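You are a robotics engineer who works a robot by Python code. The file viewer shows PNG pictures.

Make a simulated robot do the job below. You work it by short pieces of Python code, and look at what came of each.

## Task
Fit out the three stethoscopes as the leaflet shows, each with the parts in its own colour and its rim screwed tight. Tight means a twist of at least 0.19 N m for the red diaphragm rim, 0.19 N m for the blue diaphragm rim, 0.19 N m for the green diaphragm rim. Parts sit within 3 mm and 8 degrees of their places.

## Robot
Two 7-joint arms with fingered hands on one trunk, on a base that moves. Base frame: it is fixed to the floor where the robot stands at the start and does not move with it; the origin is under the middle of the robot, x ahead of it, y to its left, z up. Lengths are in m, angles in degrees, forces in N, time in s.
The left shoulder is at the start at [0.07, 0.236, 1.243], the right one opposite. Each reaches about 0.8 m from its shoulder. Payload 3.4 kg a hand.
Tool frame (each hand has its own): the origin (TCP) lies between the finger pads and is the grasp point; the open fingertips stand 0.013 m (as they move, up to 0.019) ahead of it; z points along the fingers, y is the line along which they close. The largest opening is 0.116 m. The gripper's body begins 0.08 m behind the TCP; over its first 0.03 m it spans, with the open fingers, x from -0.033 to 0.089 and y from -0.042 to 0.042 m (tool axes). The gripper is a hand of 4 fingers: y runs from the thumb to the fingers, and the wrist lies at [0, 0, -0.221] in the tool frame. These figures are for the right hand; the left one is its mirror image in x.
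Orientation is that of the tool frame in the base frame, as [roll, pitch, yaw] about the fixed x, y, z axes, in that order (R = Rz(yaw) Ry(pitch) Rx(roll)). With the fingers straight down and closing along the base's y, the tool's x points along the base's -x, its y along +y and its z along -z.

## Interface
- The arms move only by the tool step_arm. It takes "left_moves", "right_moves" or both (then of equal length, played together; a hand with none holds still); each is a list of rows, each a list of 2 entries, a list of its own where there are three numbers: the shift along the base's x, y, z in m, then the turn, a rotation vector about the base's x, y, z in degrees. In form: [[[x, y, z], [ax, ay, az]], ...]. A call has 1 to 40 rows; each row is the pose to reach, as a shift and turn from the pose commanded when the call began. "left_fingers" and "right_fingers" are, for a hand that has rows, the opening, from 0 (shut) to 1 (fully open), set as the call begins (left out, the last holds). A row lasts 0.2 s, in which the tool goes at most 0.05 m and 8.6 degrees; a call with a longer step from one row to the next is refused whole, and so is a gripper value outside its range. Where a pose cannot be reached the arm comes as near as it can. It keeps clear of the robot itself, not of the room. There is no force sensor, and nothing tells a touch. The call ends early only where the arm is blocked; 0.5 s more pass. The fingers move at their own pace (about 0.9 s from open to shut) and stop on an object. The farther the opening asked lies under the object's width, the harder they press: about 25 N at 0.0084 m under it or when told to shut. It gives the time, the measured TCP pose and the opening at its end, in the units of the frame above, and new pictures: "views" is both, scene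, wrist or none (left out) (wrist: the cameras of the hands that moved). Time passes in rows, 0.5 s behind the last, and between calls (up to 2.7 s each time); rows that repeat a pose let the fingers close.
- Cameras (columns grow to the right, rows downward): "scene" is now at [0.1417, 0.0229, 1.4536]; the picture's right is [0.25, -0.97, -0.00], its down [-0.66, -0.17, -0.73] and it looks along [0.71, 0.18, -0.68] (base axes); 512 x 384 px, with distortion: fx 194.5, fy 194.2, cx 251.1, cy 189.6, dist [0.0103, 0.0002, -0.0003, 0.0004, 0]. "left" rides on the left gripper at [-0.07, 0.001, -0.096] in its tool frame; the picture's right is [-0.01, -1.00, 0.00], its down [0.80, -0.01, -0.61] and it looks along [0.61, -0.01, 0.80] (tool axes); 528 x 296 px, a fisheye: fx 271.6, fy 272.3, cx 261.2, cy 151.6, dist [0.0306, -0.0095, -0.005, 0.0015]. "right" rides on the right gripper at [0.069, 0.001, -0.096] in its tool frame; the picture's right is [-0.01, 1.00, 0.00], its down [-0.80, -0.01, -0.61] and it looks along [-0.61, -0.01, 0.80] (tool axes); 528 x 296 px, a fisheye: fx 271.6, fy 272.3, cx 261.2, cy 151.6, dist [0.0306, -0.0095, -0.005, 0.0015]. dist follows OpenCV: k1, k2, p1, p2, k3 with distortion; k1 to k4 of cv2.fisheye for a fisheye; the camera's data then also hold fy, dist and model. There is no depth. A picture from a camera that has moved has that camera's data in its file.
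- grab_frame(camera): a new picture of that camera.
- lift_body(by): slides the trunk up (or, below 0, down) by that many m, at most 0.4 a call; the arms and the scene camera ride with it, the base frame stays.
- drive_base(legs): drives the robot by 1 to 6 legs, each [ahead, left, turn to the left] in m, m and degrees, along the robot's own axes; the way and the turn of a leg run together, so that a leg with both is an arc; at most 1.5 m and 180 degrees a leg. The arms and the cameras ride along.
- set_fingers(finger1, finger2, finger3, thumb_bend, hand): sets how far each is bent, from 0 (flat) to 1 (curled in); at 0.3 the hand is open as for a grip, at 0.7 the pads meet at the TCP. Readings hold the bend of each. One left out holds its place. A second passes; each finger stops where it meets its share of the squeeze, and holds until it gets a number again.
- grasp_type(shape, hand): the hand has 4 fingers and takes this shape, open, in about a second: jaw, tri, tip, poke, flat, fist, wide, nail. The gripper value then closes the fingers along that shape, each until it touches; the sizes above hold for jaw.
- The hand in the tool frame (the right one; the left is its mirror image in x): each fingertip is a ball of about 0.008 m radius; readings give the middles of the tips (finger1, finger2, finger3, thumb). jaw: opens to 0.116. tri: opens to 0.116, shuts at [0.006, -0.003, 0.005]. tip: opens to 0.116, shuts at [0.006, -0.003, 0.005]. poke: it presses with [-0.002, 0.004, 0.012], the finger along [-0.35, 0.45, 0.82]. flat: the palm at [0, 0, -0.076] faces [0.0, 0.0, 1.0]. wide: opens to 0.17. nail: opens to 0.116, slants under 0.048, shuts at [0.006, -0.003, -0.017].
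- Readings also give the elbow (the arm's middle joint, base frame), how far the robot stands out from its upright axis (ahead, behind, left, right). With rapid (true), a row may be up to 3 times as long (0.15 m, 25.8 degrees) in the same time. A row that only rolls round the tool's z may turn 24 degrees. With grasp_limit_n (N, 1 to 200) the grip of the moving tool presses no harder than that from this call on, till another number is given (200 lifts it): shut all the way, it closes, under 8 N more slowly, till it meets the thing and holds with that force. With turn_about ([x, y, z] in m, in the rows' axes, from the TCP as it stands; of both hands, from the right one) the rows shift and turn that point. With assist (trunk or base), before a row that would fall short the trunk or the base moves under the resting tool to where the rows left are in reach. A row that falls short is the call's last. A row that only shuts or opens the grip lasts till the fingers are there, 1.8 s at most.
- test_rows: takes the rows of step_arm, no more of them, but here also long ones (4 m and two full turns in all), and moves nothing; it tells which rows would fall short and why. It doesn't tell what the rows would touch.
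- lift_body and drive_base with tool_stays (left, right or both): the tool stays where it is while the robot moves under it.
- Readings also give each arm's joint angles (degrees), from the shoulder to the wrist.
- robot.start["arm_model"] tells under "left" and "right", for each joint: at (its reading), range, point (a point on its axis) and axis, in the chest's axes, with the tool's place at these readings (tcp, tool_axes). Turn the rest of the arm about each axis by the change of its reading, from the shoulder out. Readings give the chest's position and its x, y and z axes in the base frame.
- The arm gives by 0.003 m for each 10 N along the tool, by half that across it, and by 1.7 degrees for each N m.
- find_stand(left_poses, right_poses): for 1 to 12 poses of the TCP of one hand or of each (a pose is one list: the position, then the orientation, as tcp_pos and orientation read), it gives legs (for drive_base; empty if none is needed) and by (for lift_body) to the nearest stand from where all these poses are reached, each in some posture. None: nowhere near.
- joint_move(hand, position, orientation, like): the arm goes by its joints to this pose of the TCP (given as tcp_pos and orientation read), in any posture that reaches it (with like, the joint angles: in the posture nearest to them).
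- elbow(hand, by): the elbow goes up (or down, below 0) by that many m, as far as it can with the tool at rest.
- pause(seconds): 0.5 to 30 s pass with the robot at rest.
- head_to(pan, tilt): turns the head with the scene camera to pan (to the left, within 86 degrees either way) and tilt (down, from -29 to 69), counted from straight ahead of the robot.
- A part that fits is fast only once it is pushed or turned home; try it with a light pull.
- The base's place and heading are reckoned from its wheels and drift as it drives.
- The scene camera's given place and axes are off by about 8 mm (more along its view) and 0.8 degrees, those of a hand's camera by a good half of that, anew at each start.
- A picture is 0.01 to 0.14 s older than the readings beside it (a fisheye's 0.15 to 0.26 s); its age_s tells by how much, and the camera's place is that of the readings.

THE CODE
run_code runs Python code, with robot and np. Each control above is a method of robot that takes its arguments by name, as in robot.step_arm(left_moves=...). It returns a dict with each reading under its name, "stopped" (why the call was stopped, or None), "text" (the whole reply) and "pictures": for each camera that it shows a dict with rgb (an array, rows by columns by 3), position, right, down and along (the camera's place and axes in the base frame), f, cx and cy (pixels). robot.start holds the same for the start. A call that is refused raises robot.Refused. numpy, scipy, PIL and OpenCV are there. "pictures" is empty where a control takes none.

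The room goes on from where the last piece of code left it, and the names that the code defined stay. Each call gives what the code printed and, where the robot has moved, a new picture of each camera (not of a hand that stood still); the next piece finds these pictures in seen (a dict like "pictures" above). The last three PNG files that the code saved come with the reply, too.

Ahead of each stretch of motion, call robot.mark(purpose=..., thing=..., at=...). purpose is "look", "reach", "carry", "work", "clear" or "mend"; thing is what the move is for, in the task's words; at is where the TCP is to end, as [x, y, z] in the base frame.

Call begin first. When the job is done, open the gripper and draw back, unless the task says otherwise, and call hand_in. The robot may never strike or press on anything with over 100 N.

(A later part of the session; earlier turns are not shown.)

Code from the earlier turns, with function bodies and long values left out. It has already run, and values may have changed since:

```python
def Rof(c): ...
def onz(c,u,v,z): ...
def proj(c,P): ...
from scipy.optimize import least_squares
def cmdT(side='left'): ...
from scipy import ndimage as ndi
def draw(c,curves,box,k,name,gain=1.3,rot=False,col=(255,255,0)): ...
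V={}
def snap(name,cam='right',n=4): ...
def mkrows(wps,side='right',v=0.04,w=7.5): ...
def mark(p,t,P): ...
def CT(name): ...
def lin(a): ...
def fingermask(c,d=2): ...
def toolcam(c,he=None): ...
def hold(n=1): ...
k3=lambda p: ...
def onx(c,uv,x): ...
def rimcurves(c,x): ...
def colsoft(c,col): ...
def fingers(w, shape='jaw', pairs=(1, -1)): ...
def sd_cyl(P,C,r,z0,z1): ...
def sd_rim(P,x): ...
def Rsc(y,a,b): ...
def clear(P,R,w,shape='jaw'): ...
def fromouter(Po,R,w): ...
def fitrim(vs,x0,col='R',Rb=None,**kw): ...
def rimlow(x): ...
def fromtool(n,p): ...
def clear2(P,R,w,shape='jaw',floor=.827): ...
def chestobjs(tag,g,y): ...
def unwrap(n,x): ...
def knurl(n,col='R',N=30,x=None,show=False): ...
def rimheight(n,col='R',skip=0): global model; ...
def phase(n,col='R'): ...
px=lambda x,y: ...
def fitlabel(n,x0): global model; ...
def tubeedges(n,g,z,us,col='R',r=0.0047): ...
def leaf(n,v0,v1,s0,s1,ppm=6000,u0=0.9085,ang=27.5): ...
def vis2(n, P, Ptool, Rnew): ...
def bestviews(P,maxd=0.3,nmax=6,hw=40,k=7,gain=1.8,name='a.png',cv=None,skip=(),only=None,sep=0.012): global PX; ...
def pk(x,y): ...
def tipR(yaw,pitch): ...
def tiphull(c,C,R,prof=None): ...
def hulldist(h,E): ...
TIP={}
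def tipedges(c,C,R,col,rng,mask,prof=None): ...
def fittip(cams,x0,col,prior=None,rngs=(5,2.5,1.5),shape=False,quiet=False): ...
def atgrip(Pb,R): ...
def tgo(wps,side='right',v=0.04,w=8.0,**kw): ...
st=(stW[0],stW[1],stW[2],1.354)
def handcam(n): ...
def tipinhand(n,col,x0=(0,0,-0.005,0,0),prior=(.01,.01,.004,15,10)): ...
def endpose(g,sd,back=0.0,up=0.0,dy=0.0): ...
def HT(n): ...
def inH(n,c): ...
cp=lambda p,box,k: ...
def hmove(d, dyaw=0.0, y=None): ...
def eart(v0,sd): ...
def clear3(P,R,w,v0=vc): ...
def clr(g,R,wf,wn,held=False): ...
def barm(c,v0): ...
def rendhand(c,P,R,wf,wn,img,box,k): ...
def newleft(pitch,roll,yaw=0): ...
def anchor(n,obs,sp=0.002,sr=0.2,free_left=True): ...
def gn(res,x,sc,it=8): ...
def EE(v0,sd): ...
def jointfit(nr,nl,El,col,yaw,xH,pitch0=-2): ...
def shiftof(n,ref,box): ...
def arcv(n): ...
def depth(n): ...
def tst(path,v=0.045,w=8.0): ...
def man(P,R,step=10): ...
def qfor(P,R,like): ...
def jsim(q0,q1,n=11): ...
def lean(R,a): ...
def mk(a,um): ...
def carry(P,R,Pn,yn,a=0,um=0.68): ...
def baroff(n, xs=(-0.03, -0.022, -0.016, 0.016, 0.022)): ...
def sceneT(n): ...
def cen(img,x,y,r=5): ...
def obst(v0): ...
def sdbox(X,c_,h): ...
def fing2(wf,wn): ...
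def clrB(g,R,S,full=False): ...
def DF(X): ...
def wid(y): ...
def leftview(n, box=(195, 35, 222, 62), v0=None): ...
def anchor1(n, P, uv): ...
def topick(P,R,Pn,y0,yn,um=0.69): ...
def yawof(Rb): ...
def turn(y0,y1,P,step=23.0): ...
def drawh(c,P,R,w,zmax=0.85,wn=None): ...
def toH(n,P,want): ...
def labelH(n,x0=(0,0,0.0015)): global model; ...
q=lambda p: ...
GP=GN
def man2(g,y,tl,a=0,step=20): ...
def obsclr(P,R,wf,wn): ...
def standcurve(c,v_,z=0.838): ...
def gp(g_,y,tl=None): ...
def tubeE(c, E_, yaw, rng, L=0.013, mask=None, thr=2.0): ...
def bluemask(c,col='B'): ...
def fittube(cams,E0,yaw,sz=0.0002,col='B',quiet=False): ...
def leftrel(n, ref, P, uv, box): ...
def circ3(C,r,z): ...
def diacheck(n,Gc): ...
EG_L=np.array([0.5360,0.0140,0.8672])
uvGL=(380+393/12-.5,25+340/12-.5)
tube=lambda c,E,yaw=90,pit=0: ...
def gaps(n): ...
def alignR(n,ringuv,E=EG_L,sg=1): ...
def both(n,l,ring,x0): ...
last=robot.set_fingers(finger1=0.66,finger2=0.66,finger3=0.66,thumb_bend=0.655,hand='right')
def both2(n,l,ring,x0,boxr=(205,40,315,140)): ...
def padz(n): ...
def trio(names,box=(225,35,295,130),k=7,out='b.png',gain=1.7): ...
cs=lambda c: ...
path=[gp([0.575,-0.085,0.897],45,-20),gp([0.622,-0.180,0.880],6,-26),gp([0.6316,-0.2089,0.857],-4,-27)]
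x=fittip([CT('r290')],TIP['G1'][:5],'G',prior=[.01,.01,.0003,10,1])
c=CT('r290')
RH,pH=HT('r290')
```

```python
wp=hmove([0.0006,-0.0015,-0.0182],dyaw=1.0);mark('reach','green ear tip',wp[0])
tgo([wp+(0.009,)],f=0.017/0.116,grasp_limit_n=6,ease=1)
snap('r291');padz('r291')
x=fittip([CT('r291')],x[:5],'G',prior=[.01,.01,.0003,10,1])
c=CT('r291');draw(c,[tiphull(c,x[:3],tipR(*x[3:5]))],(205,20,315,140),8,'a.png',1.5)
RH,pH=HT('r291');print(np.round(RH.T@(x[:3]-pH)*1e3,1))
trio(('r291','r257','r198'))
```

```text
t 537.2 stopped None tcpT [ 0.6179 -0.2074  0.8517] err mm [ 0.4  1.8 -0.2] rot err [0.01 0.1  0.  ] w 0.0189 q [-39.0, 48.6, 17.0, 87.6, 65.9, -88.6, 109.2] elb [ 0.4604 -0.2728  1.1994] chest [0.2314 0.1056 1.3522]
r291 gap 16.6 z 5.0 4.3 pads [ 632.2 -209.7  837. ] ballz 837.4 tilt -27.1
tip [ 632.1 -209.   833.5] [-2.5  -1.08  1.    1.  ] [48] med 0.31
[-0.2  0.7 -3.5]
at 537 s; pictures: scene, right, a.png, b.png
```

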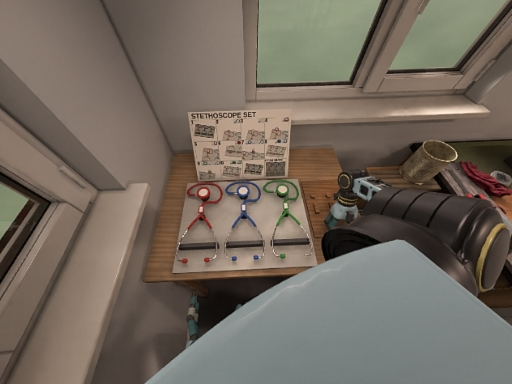

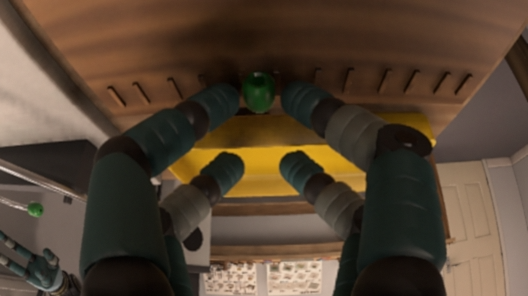

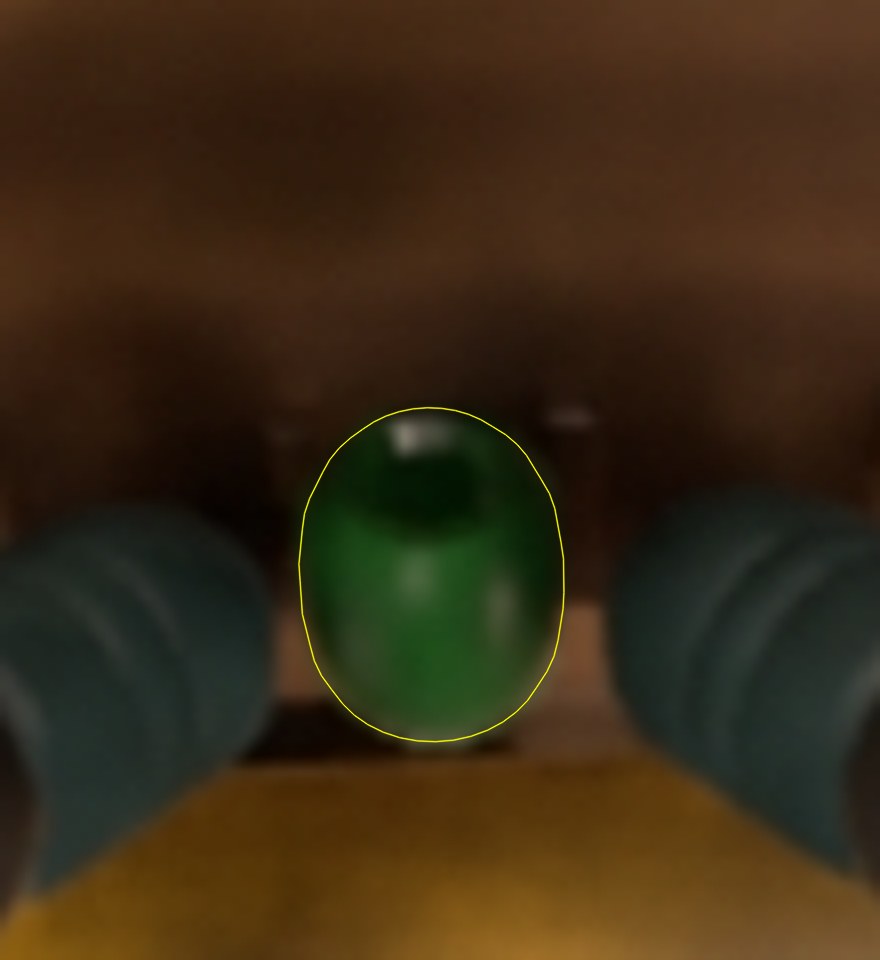

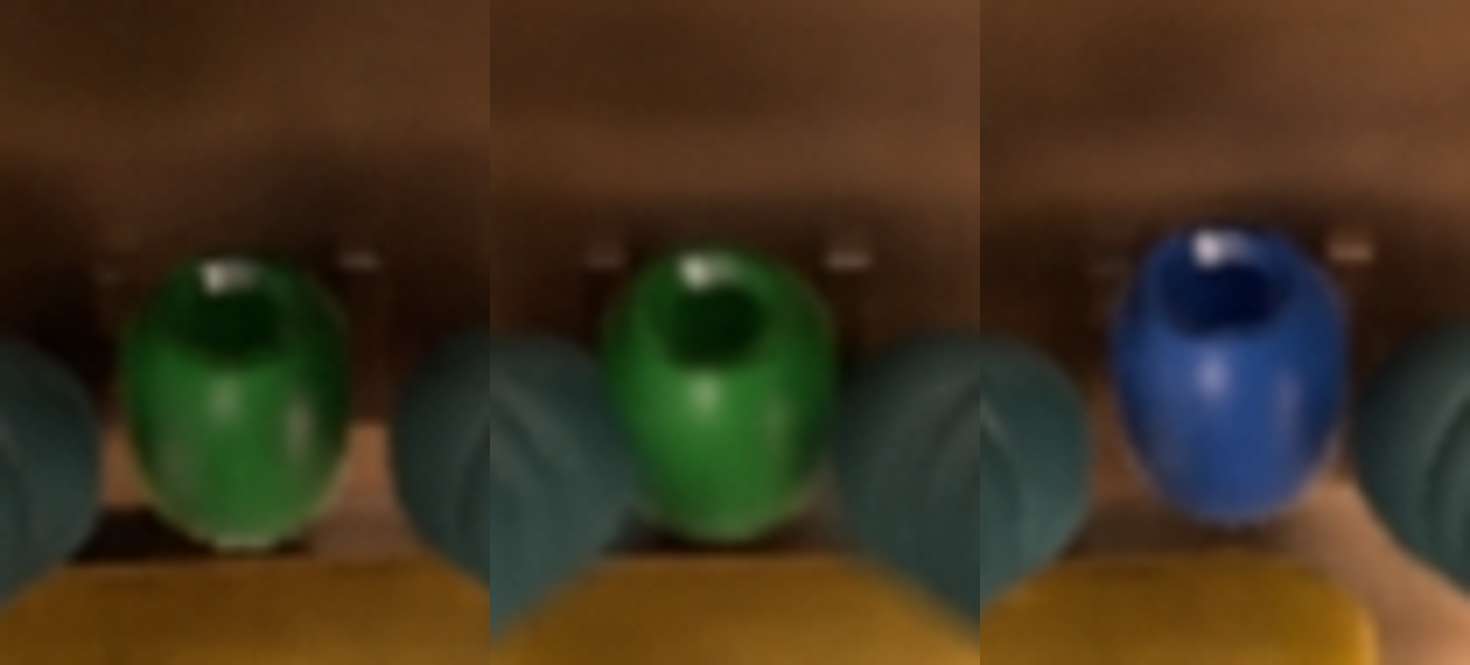

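```python
tgo(hold(4),f=0.007/0.116,grasp_limit_n=1)
snap('r292');padz('r292')
trio(('r292','r259','r199'))
xh=fittip([handcam('r292')],[0,0,-0.0035,0,0],'G',prior=[.01,.01,.0003,10,2])
fittip([handcam('r259')],[0,0,-0.0035,0,0],'G',prior=[.01,.01,.0003,10,2])
```

```text
t 538.3 stopped None tcpT [ 0.6184 -0.2074  0.8519] err mm [0.9 1.7 0. ] rot err [0.01 0.1  0.1 ] w 0.0108 q [-38.9, 48.7, 17.0, 87.6, 65.9, -88.6, 109.2] elb [ 0.4604 -0.2728  1.1994] chest [0.2314 0.1057 1.3522]
r292 gap 10.4 z 4.4 4.7 pads [ 633.3 -208.5  837.9] ballz 838.5 tilt -27.0
tip [-0.6  0.6 -3.4] [0.11 0.94 1.   1.  ] [34] med 0.26
tip [ 0.9 -0.2 -3.5] [-1.97  0.94  1.    1.  ] [41] med 0.25
at 538 s; pictures: scene, right, b.png
```

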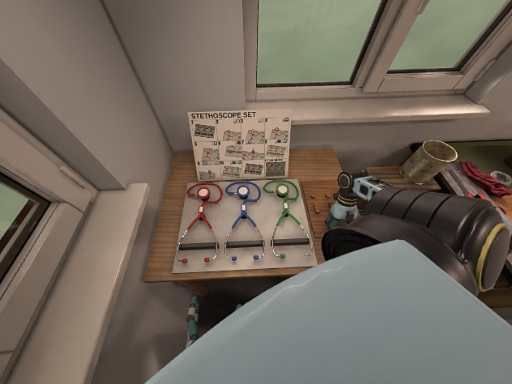

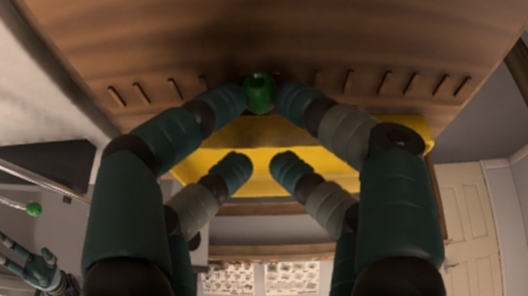

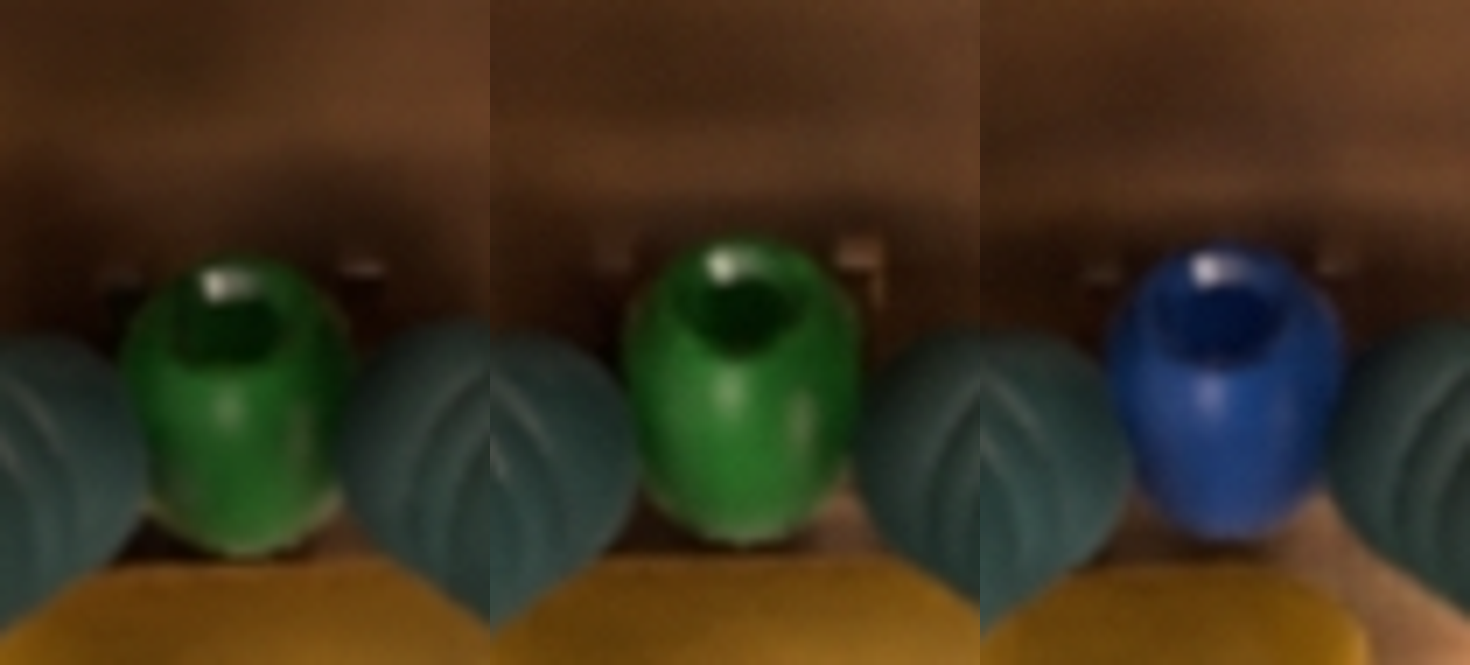

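```python
P,R=cmdT('right');g0=P+R@GP
path=[gp(g0+[0,0,0.008],-3)+(0.006,),gp([g0[0]+0.012,g0[1]-0.002,0.860],-3)+(0.012,),gp([0.715,-0.2245,0.860],0)+(0.025,),gp([0.727,-0.2258,0.856],0)+(0.012,),gp([0.727,-0.2258,0.8492],0)+(0.005,)]
mark('carry','green ear tip',path[-1][0])
tgo(path,ease=1)
snap('r293');padz('r293')
trio(('r293','r261','r200'),box=(225,10,295,130))
xh=fittip([handcam('r293')],[0,0,-0.0035,0,0],'G',prior=[.01,.01,.0003,10,5])
```

```text
t 540.9 stopped None tcpT [ 0.712  -0.2249  0.8628] err mm [-0.4  0.4  0.5] rot err [-0.18  0.   -0.11] w 0.0109 q [-11.6, 54.3, 3.2, 63.8, 64.8, -93.6, 97.8] elb [ 0.5375 -0.2414  1.1907] chest [0.2314 0.1086 1.3522]
r293 gap 10.4 z 4.4 4.7 pads [ 728.  -224.6  849.7] ballz 850.3 tilt -26.9
tip [-1.1  0.5 -3.5] [1.14 2.35 1.   1.  ] [35] med 0.22
at 541 s; pictures: scene, right, b.png
```

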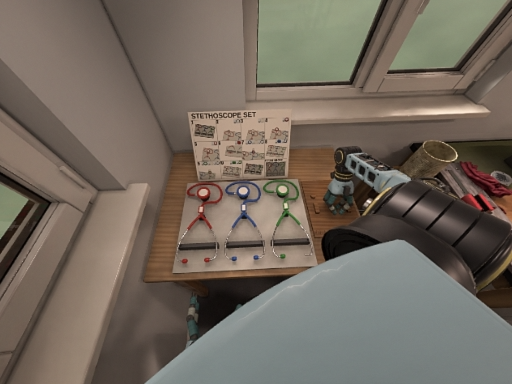

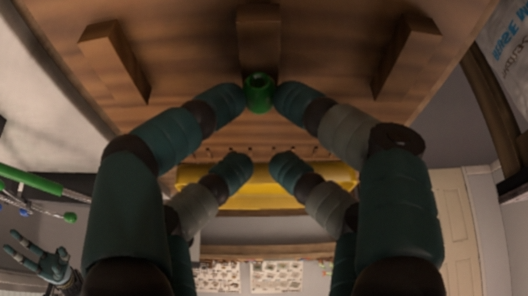

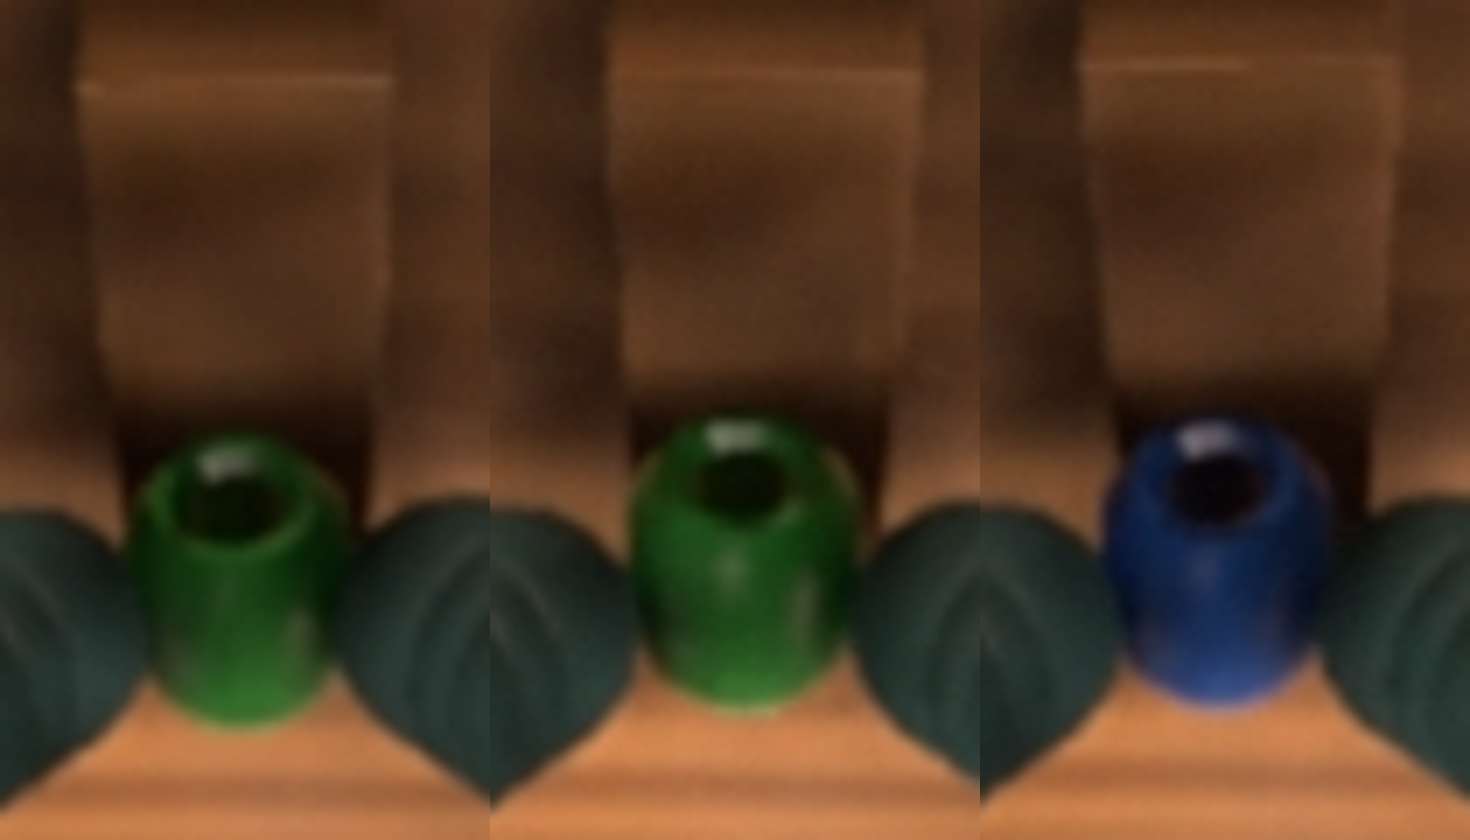

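```python
P,R=cmdT('right');g0=P+R@GP
TL=-14
wp=gp(g0+[-0.0044,0.0003,-0.0028],0);mark('reach','green ear tip',wp[0])
tgo(hold(1)+[wp+(0.003,5),wp],f=0.0165/0.116,grasp_limit_n=6)
snap('r294');padz('r294')
trio(('r294','r262','r201'),box=(225,20,295,130))
for n,col in (('r294','G'),('r262','G'),('r201','B')):
    RH,pH=HT(n);zt=0.8458-pH[2]
    fittip([handcam(n)],[0.003,0,zt,0,0],col,prior=[.01,.01,.0001,10,2]);fittip([handcam(n)],[0.003,0,zt,0,0],col,prior=[.01,.01,.01,10,2])
```

```text
t 542.8 stopped None tcpT [ 0.7056 -0.2237  0.855 ] err mm [ 0.2  1.3 -0.8] rot err [ 0.19 -0.1   0.15] w 0.0162 q [-32.7, 52.8, 16.4, 81.5, 64.1, -79.7, 103.9] elb [ 0.4897 -0.2707  1.2069] chest [0.2299 0.1069 1.3533]
r294 gap 16.5 z 5.0 3.8 pads [ 722.3 -224.3  844.6] ballz 845.4 tilt -13.8
tip [ 4.3 -0.9  1.2] [ 0.63 -0.51  1.    1.  ] [48] med 0.21
tip [ 3.7 -0.9  0.4] [0.61 0.37 1.   1.  ] [48] med 0.27
tip [3.6 0.9 1. ] [-1.19  0.67  1.    1.  ] [47] med 0.2
tip [3.9 0.9 1.3] [-1.15  0.36  1.    1.  ] [47] med 0.3
tip [ 2.7 -0.5  0.3] [0.2  1.57 1.   1.  ] [47] med 0.38
tip [ 3.9 -0.5  1.6] [0.78 0.52 1.   1.  ] [48] med 0.39
at 543 s; pictures: scene, right, b.png
```

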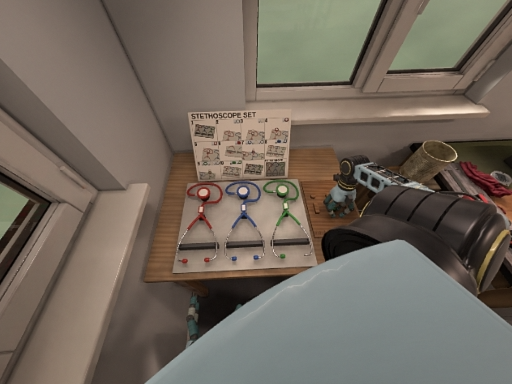

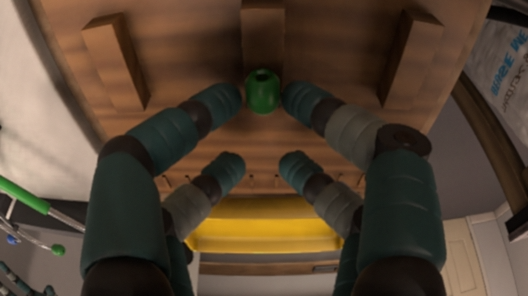

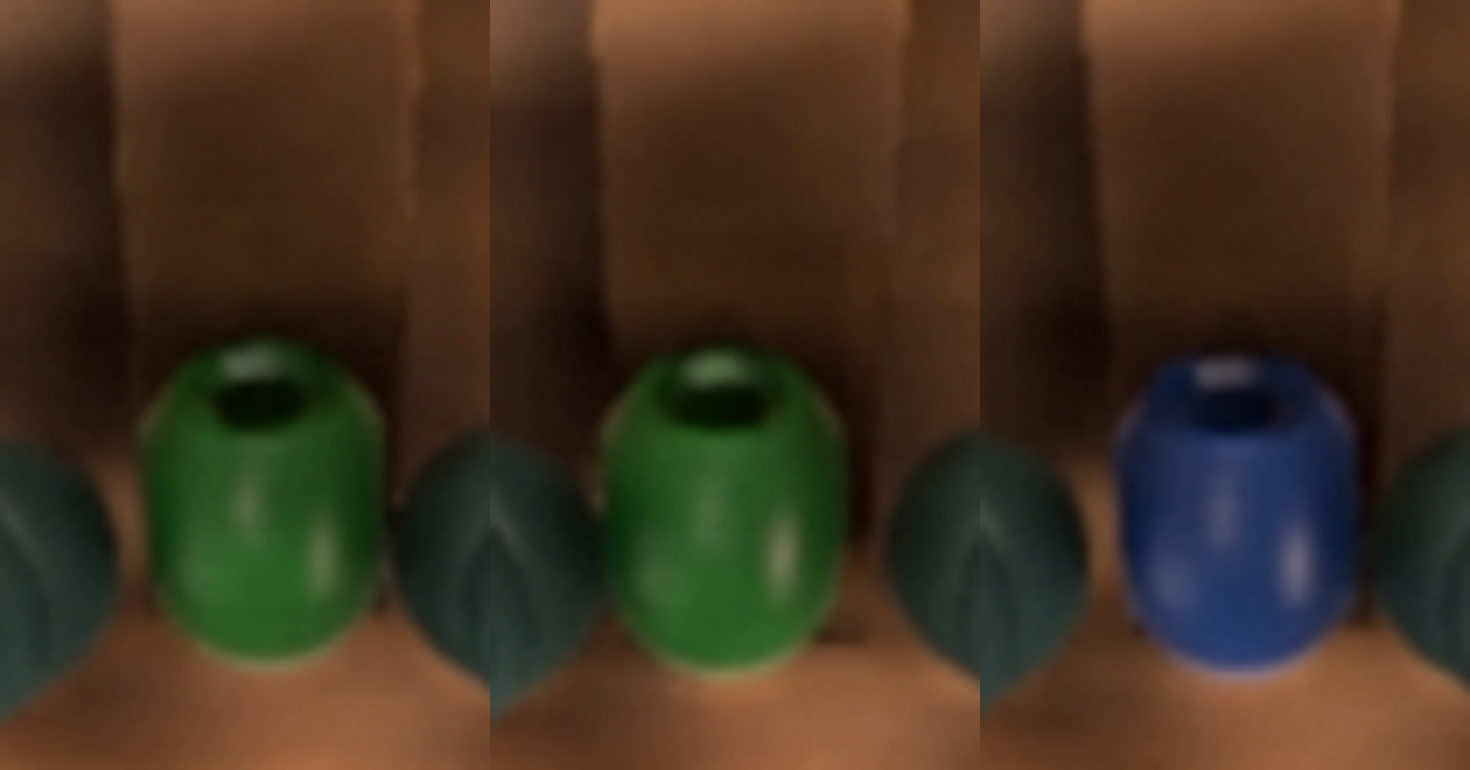

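```python
wp=hmove([0.0003,-0.0005,0.0017]);mark('reach','green ear tip',wp[0])
tgo([wp,wp])
snap('r295');padz('r295')
trio(('r295','r294','r201'),box=(225,20,295,130))
for n,col in (('r295','G'),):
    RH,pH=HT(n);zt=0.8458-pH[2]
    fittip([handcam(n)],[0.003,0,zt,0,0],col,prior=[.01,.01,.0001,10,2]);fittip([handcam(n)],[0.003,0,zt,0,0],col,prior=[.01,.01,.01,10,2])
```

```text
t 543.2 stopped None tcpT [ 0.7056 -0.2251  0.8571] err mm [-0.1  0.4 -0.4] rot err [ 0.29 -0.1   0.13] w 0.0162 q [-33.0, 52.9, 16.7, 81.6, 64.2, -79.9, 103.8] elb [ 0.4874 -0.2705  1.2038] chest [0.2303 0.107  1.3532]
r295 gap 16.5 z 5.0 3.8 pads [ 723.5 -225.   846.8] ballz 847.6 tilt -13.9
tip [ 2.4 -0.4 -1. ] [-0.59  1.52  1.    1.  ] [47] med 0.36
tip [ 3.4 -0.4  0.3] [0.16 0.42 1.   1.  ] [48] med 0.29
at 543 s; pictures: scene, b.png
```

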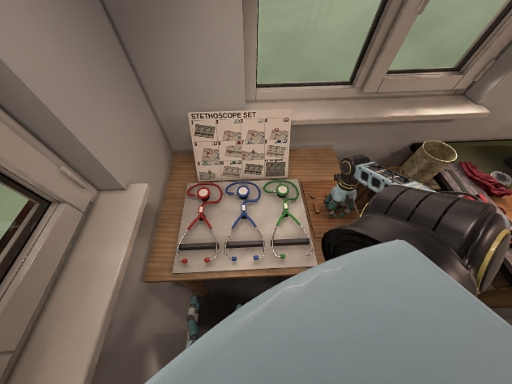

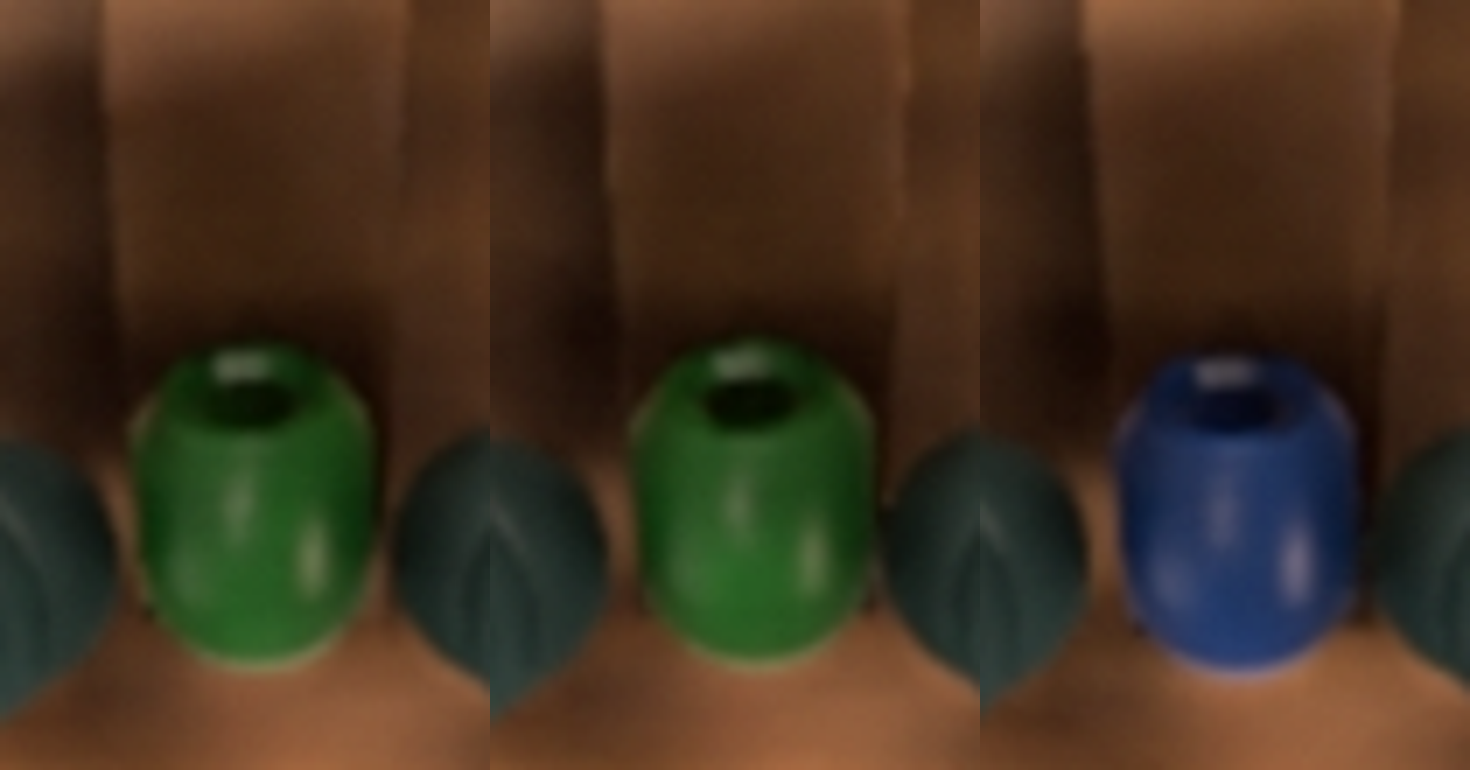

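```python
def camshift(n,ref,z=0.829,box=(60,0,470,85),excl=None):
    c0=CT(ref);c1=dict(CT(ref));a=ndi.gaussian_filter(V[ref]['rgbf'].mean(2),1.0);b=ndi.gaussian_filter(V[n]['rgbf'].mean(2),1.0)
    a=a-ndi.gaussian_filter(a,8);b=b-ndi.gaussian_filter(b,8)
    m=~fingermask(c0,4);yy,xx=np.mgrid[box[1]+3:box[3],box[0]:box[2]];k=m[yy,xx];yy=yy[k][::2];xx=xx[k][::2]
    X=np.array([np.array(onz(c0,float(u),float(v),z)).reshape(-1)[:3] for u,v in zip(xx,yy)])
    def res(p):
        c1['position']=c0['position']+p[:3]*1e-3;uv=proj(c1,X);return p[3]*ndi.map_coordinates(b,[uv[:,1],uv[:,0]],order=1,mode='nearest')-a[yy,xx]
    r=least_squares(res,[0,0,0,1],loss='soft_l1',diff_step=None,jac=lambda p:np.stack([(res(p+e)-res(p-e))/(2*e.sum()) for e in np.diag([.05,.05,.05,.01])],1))
    return np.round(r.x,2)
print(camshift('r295','r294',0.833),np.round((CT('r295')['position']-CT('r294')['position'])*1e3,1))
print(camshift('r295','r262',0.833),np.round((CT('r295')['position']-CT('r262')['position'])*1e3,1))
print(camshift('r295','r201',0.833),np.round((CT('r295')['position']-CT('r201')['position'])*1e3,1))
print(camshift('r202','r201',0.833),camshift('r263','r262',0.833))
```

```text
[ 0.43 -0.52  0.37  1.01] [ 1.3 -0.5  2.1]
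[-0.79 -0.08  0.91  1.  ] [-2.6 -1.2  2.3]
[-0.69 -0.42  0.94  0.99] [-1.8 -0.5  1.6]
[-0.47 -0.66  0.32  0.99] [-0.16  0.07 -0.29  0.97]
at 543 s; pictures: none, as the robot has not moved
```

```python
wp=hmove([0.0,-0.0002,0.0013]);mark('reach','green ear tip',wp[0])
tgo([wp,wp])
snap('r296');padz('r296')
print(camshift('r296','r295',0.833),camshift('r296','r201',0.833))
trio(('r296','r295','r201'),box=(225,20,295,130))
for zt in (0.0,-0.001): fittip([handcam('r296')],[0.003,0,zt,0,0],'G',prior=[.01,.01,.0001,10,2])
fittip([handcam('r296')],[0.003,0,zt,0,0],'G',prior=[.01,.01,.01,10,2])
```

```text
t 544.3 stopped None tcpT [ 0.706  -0.2257  0.8574] err mm [ 0.3 -0.  -1.4] rot err [ 0.29 -0.1   0.13] w 0.0162 q [-33.2, 53.0, 17.1, 81.9, 64.3, -80.1, 103.9] elb [ 0.489  -0.2709  1.2081] chest [0.2304 0.1071 1.3533]
r296 gap 16.5 z 5.0 3.8 pads [ 723.9 -224.6  850. ] ballz 850.8 tilt -13.9
[-0.2  -0.84  2.41  1.01] [-0.81 -1.28  3.41  0.96]
tip [ 5.2  0.6 -0. ] [ 0.71 -1.86  1.    1.  ] [46] med 0.5
tip [ 4.4  0.5 -1. ] [ 1.15 -0.84  1.    1.  ] [48] med 0.39
tip [ 3.2  0.5 -2.5] [1.07 0.58 1.   1.  ] [48] med 0.39
at 544 s; pictures: scene, b.png
```

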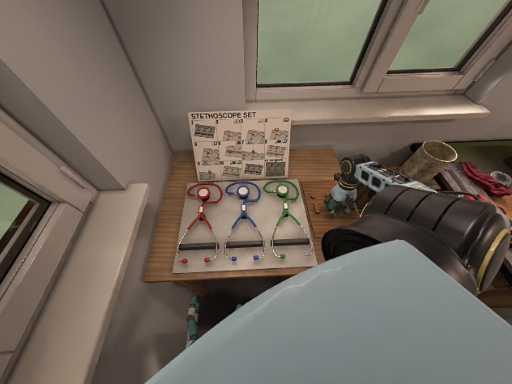

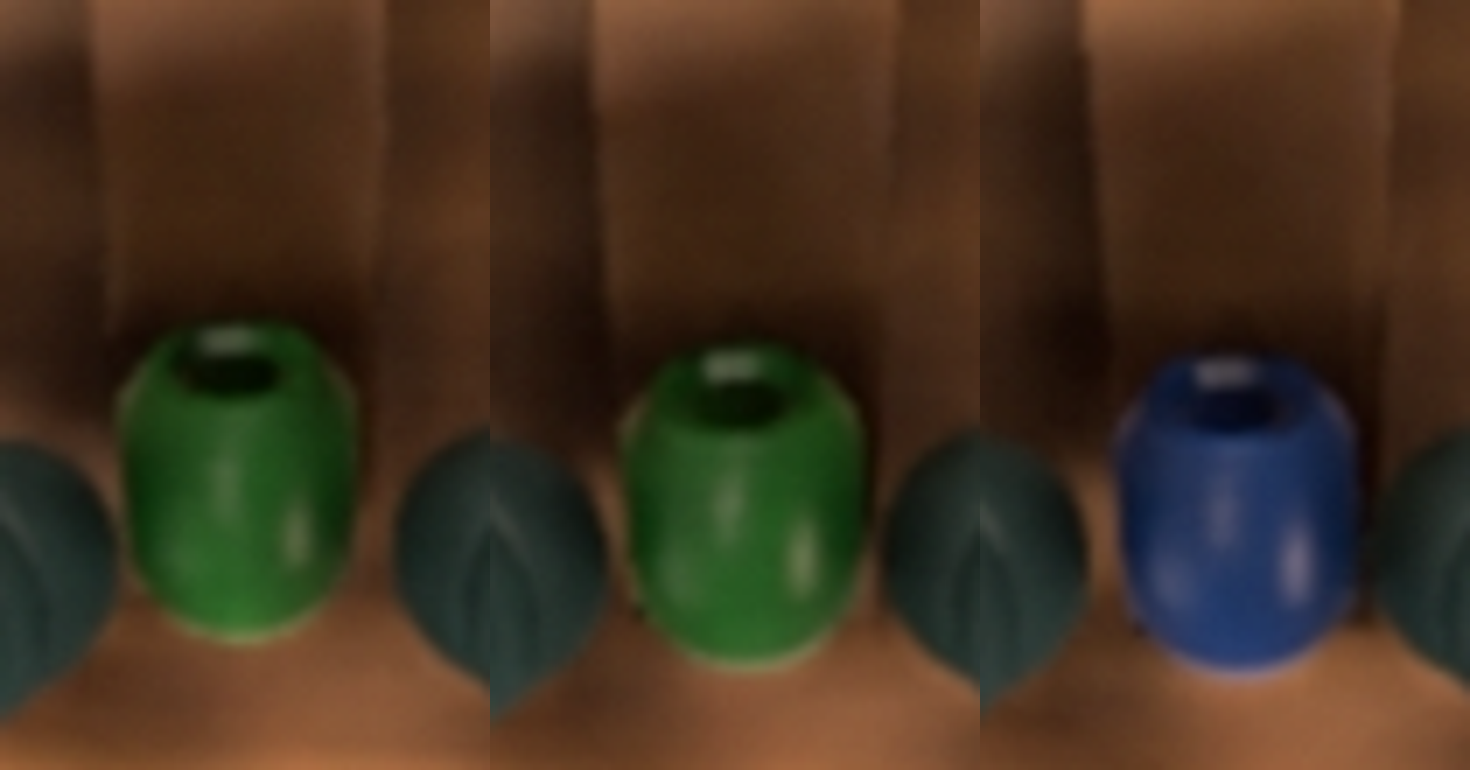

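```python
wp=hmove([0.0,0.0003,-0.0015]);mark('reach','green ear tip',wp[0])
tgo([wp,wp])
snap('r297');padz('r297')
print(camshift('r297','r296',0.833),camshift('r297','r201',0.833))
trio(('r297','r296','r201'),box=(225,20,295,130))
for zt in (0.0,-0.001): fittip([handcam('r297')],[0.003,0,zt,0,0],'G',prior=[.01,.01,.0001,10,2])
fittip([handcam('r297')],[0.003,0,zt,0,0],'G',prior=[.01,.01,.01,10,2])
```

```text
t 544.8 stopped None tcpT [ 0.7042 -0.2248  0.8558] err mm [-1.4  0.6 -1.5] rot err [ 0.19 -0.1   0.15] w 0.0162 q [-33.1, 52.9, 16.8, 81.7, 64.2, -80.0, 103.8] elb [ 0.4895 -0.2695  1.2058] chest [0.2304 0.1071 1.3532]
r297 gap 16.5 z 5.0 3.8 pads [ 722.8 -225.   847.7] ballz 848.4 tilt -13.9
[ 0.04  0.38 -0.36  0.98] [-0.82 -0.87  2.99  0.94]
tip [ 4.9  0.2 -0. ] [-0.07 -1.46  1.    1.  ] [46] med 0.37
tip [ 4.1  0.1 -1. ] [ 0.55 -0.42  1.    1.  ] [48] med 0.21
tip [ 3.5  0.2 -1.9] [0.63 0.46 1.   1.  ] [48] med 0.24
at 545 s; pictures: scene, b.png
```

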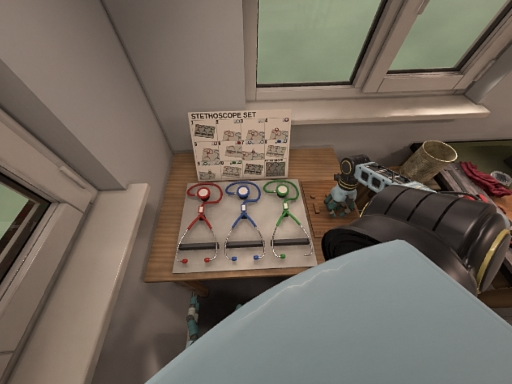

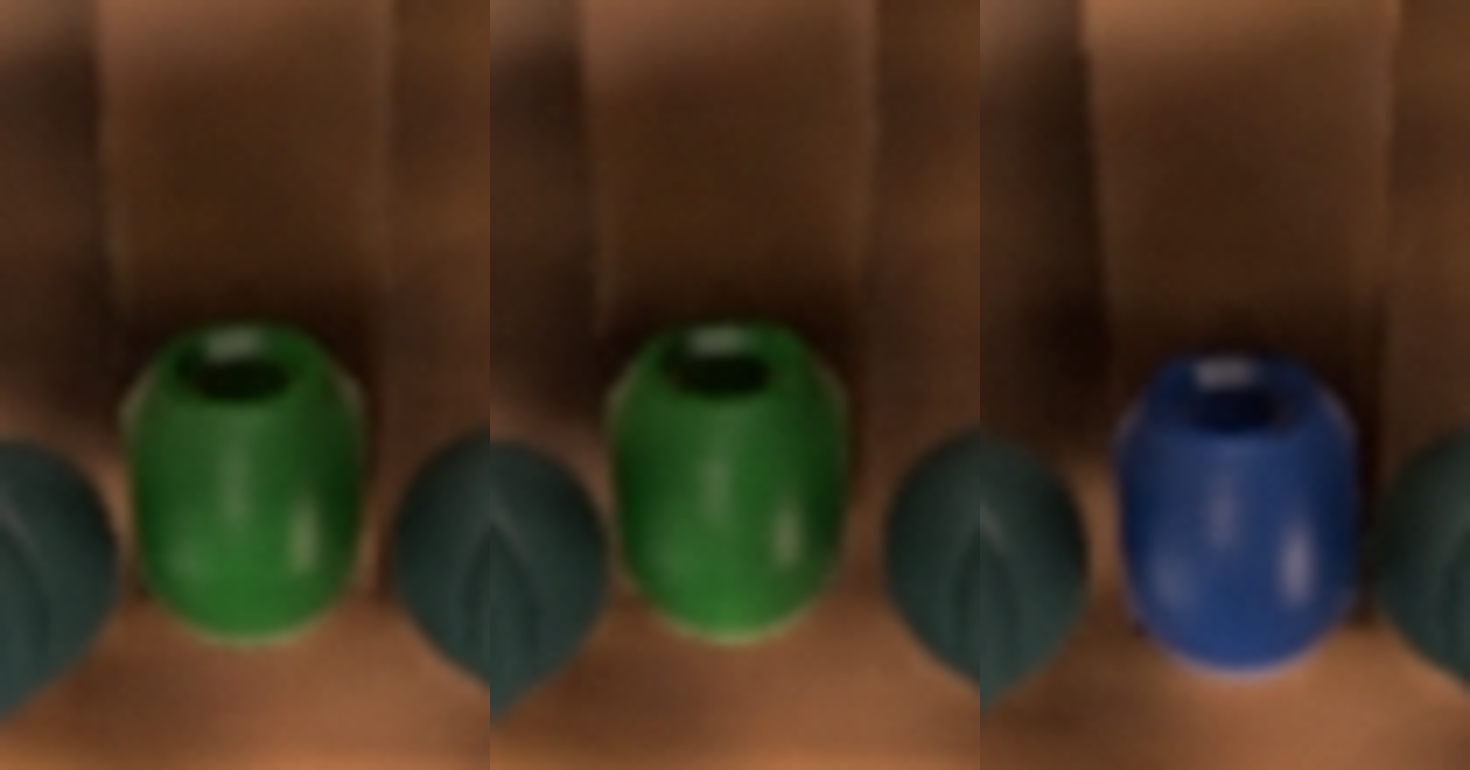

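```python
wp=hmove([0.0,0.0,-0.0013]);mark('reach','green ear tip',wp[0])
tgo([wp,wp])
snap('r298');padz('r298')
s_=camshift('r298','r201',0.833);print(camshift('r298','r297',0.833),s_)
fittip([handcam('r298')],[0.003,0,-0.001,0,0],'G',prior=[.01,.01,.01,10,2])
if 0.9<s_[2]<2.3:
    tgo(hold(4),f=0.009/0.116,grasp_limit_n=4)
    snap('r299');padz('r299');print(camshift('r299','r202',0.833))
    fittip([handcam('r299')],[0.003,0,-0.001,0,0],'G',prior=[.01,.01,.01,10,2])
    trio(('r299','r263','r202'),box=(225,20,295,130))
else: trio(('r298','r297','r201'),box=(225,20,295,130))
```

```text
t 545.4 stopped None tcpT [ 0.7055 -0.2246  0.8558] err mm [-0.1  0.8 -0.2] rot err [ 0.19 -0.1   0.15] w 0.0162 q [-32.9, 52.8, 16.6, 81.5, 64.1, -79.9, 103.8] elb [ 0.4895 -0.2695  1.2058] chest [0.2304 0.1071 1.3532]
r298 gap 16.5 z 5.0 3.8 pads [ 722.9 -225.5  847.3] ballz 848.0 tilt -13.8
[ 0.28  0.15 -1.65  0.97] [-0.59 -0.72  1.29  0.95]
tip [ 3.3 -0.  -0.1] [0.52 0.52 1.   1.  ] [48] med 0.29
t 546.6 stopped None tcpT [ 0.7055 -0.2245  0.8558] err mm [-0.2  0.9 -0.2] rot err [ 0.29 -0.1   0.13] w 0.0113 q [-32.9, 52.8, 16.6, 81.5, 64.1, -79.8, 103.8] elb [ 0.4895 -0.2695  1.2058] chest [0.2304 0.1071 1.3533]
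r299 gap 10.2 z 4.1 4.5 pads [ 722.8 -225.5  847.3] ballz 848.1 tilt -13.8
[-0.69  0.2   0.43  0.98]
tip [ 4.2 -0.   0.6] [0.36 0.22 1.   1.  ] [37] med 0.19
at 547 s; pictures: scene, right, b.png
```

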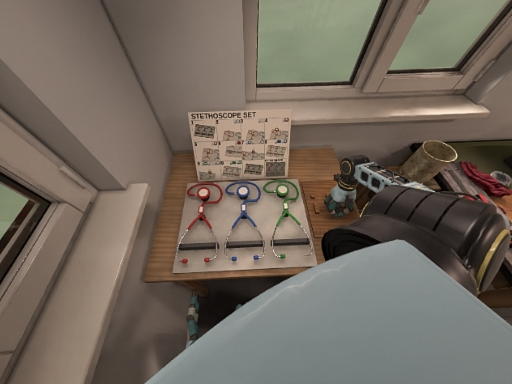

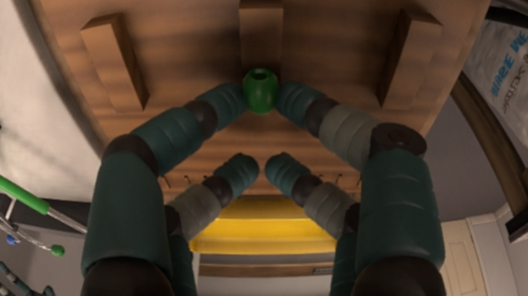

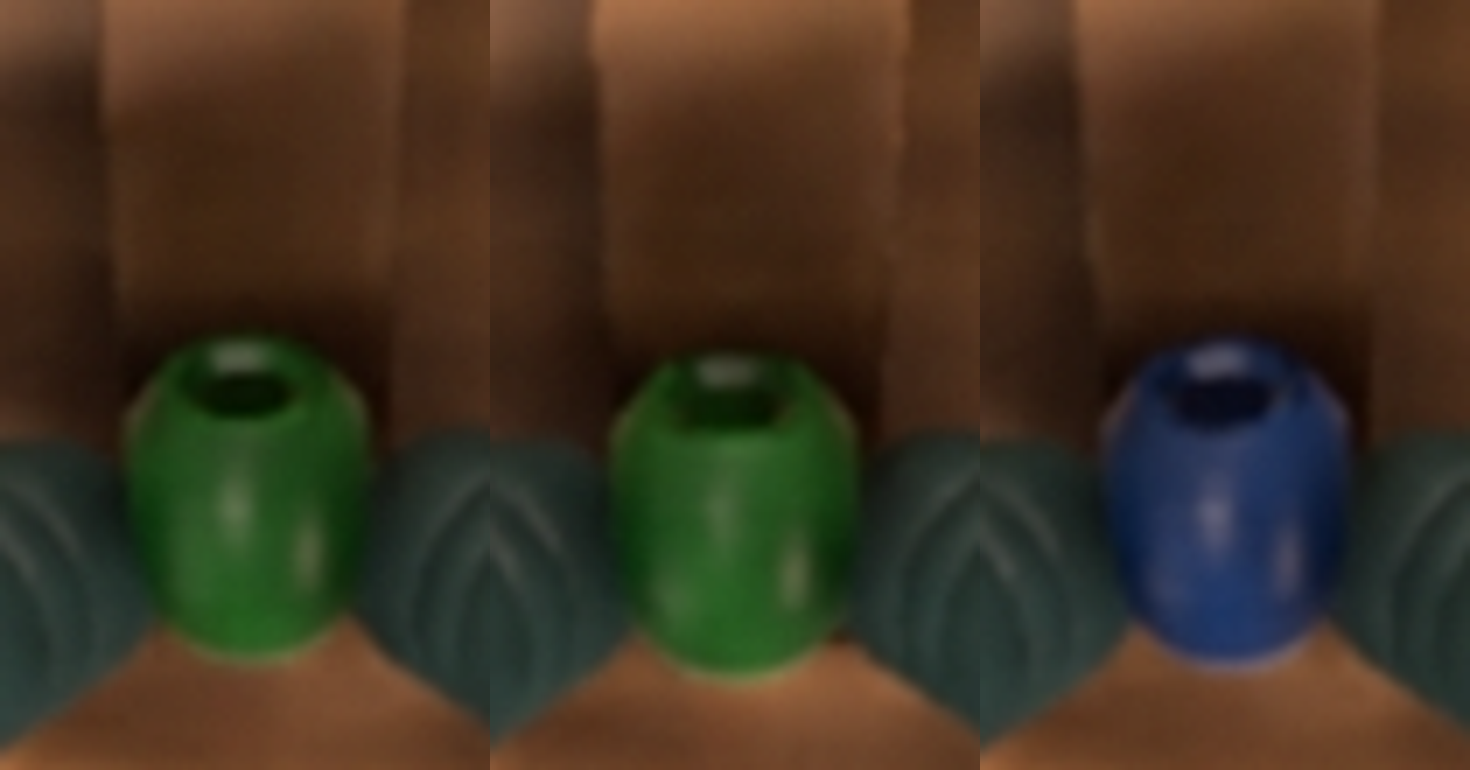

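```python
P,R=cmdT('right');g0=P+R@GP;print(g0)
A=[gp(g0+[0,0,0.008],0)+(0.008,),gp([0.720,-0.220,0.880],10)+(0.02,),gp([0.705,-0.180,0.905],90),gp([0.660,-0.110,0.910],180)]
Bp=[gp([0.590,-0.060,0.905],230),gp([0.5355,-0.0395,0.892],270),gp([0.5355,-0.0395,0.882],270)]
C=[gp([0.5355,-0.046,0.868],270),gp([0.5355,-0.066,0.868],270),gp([0.5355,-0.055,0.896],270)]
print(tst(A,w=8.5))
rows,_=mkrows(A+Bp+C,'right',0.1,12);print(len(rows));print(robot.test_rows(right_moves=rows)['text'][:900])
```

```text
[ 0.7229 -0.2259  0.8466]
(24, 'every row is in reach')
31
every row is in reach
right fingertips at the last pose, as now bent (base frame): [[0.52, 0.078, 0.897], [0.514, 0.114, 0.907], [0.531, 0.119, 0.907], [0.545, 0.085, 0.897]]
at 547 s; pictures: scene
```

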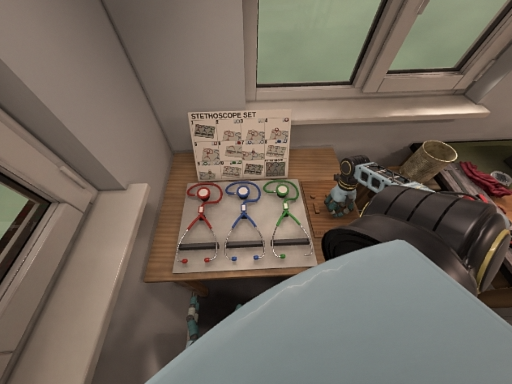

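```python
mark('carry','green ear tip',Bp[-1][0])
ok=tgo(A,w=8.5,v=0.04)
if ok and not last['stopped'] and last['right_gripper_width']>0.0098:
    Bp=[gp([0.590,-0.060,0.905],230),gp([0.5355,-0.0395,0.892],270),gp([0.5355,-0.0395,0.882],270)+(0.006,)]
    tgo(Bp,w=8.5,v=0.03,ease=1)
snap('r300');snap('l93','left');padz('r300')
print(leftrel('l93','l67',EG_L,uvGL,(228,10,300,60)))
trio(('r300','r204','r264'),box=(220,0,300,130),k=6)
draw(CT('l93'),[],(400,20,480,85),12,'a.png',2.0)
```

```text
t 551.9 stopped None tcpT [ 0.6761 -0.1101  0.9195] err mm [-1.2  0.4  0.1] rot err [ 0.  -0.  -0.1] w 0.0108 q [-55.1, 38.1, 24.8, 128.0, 32.9, -68.4, -46.9] elb [ 0.3892 -0.2856  1.2135] chest [0.2295 0.1075 1.3532]
t 554.9 stopped None tcpT [ 0.5351 -0.0224  0.8911] err mm [-0.9 -0.1 -0.3] rot err [0.2  0.19 0.05] w 0.012 q [-64.0, 38.9, 9.9, 134.9, 36.7, -58.2, -129.1] elb [ 0.3689 -0.2893  1.2371] chest [0.2295 0.1086 1.3545]
r300 gap 10.2 z 4.1 4.5 pads [535.9 -39.3 881.6] ballz 882.4 tilt -14.1
[-1.0921 -2.5151]
at 555 s; pictures: scene, right, b.png, a.png
```

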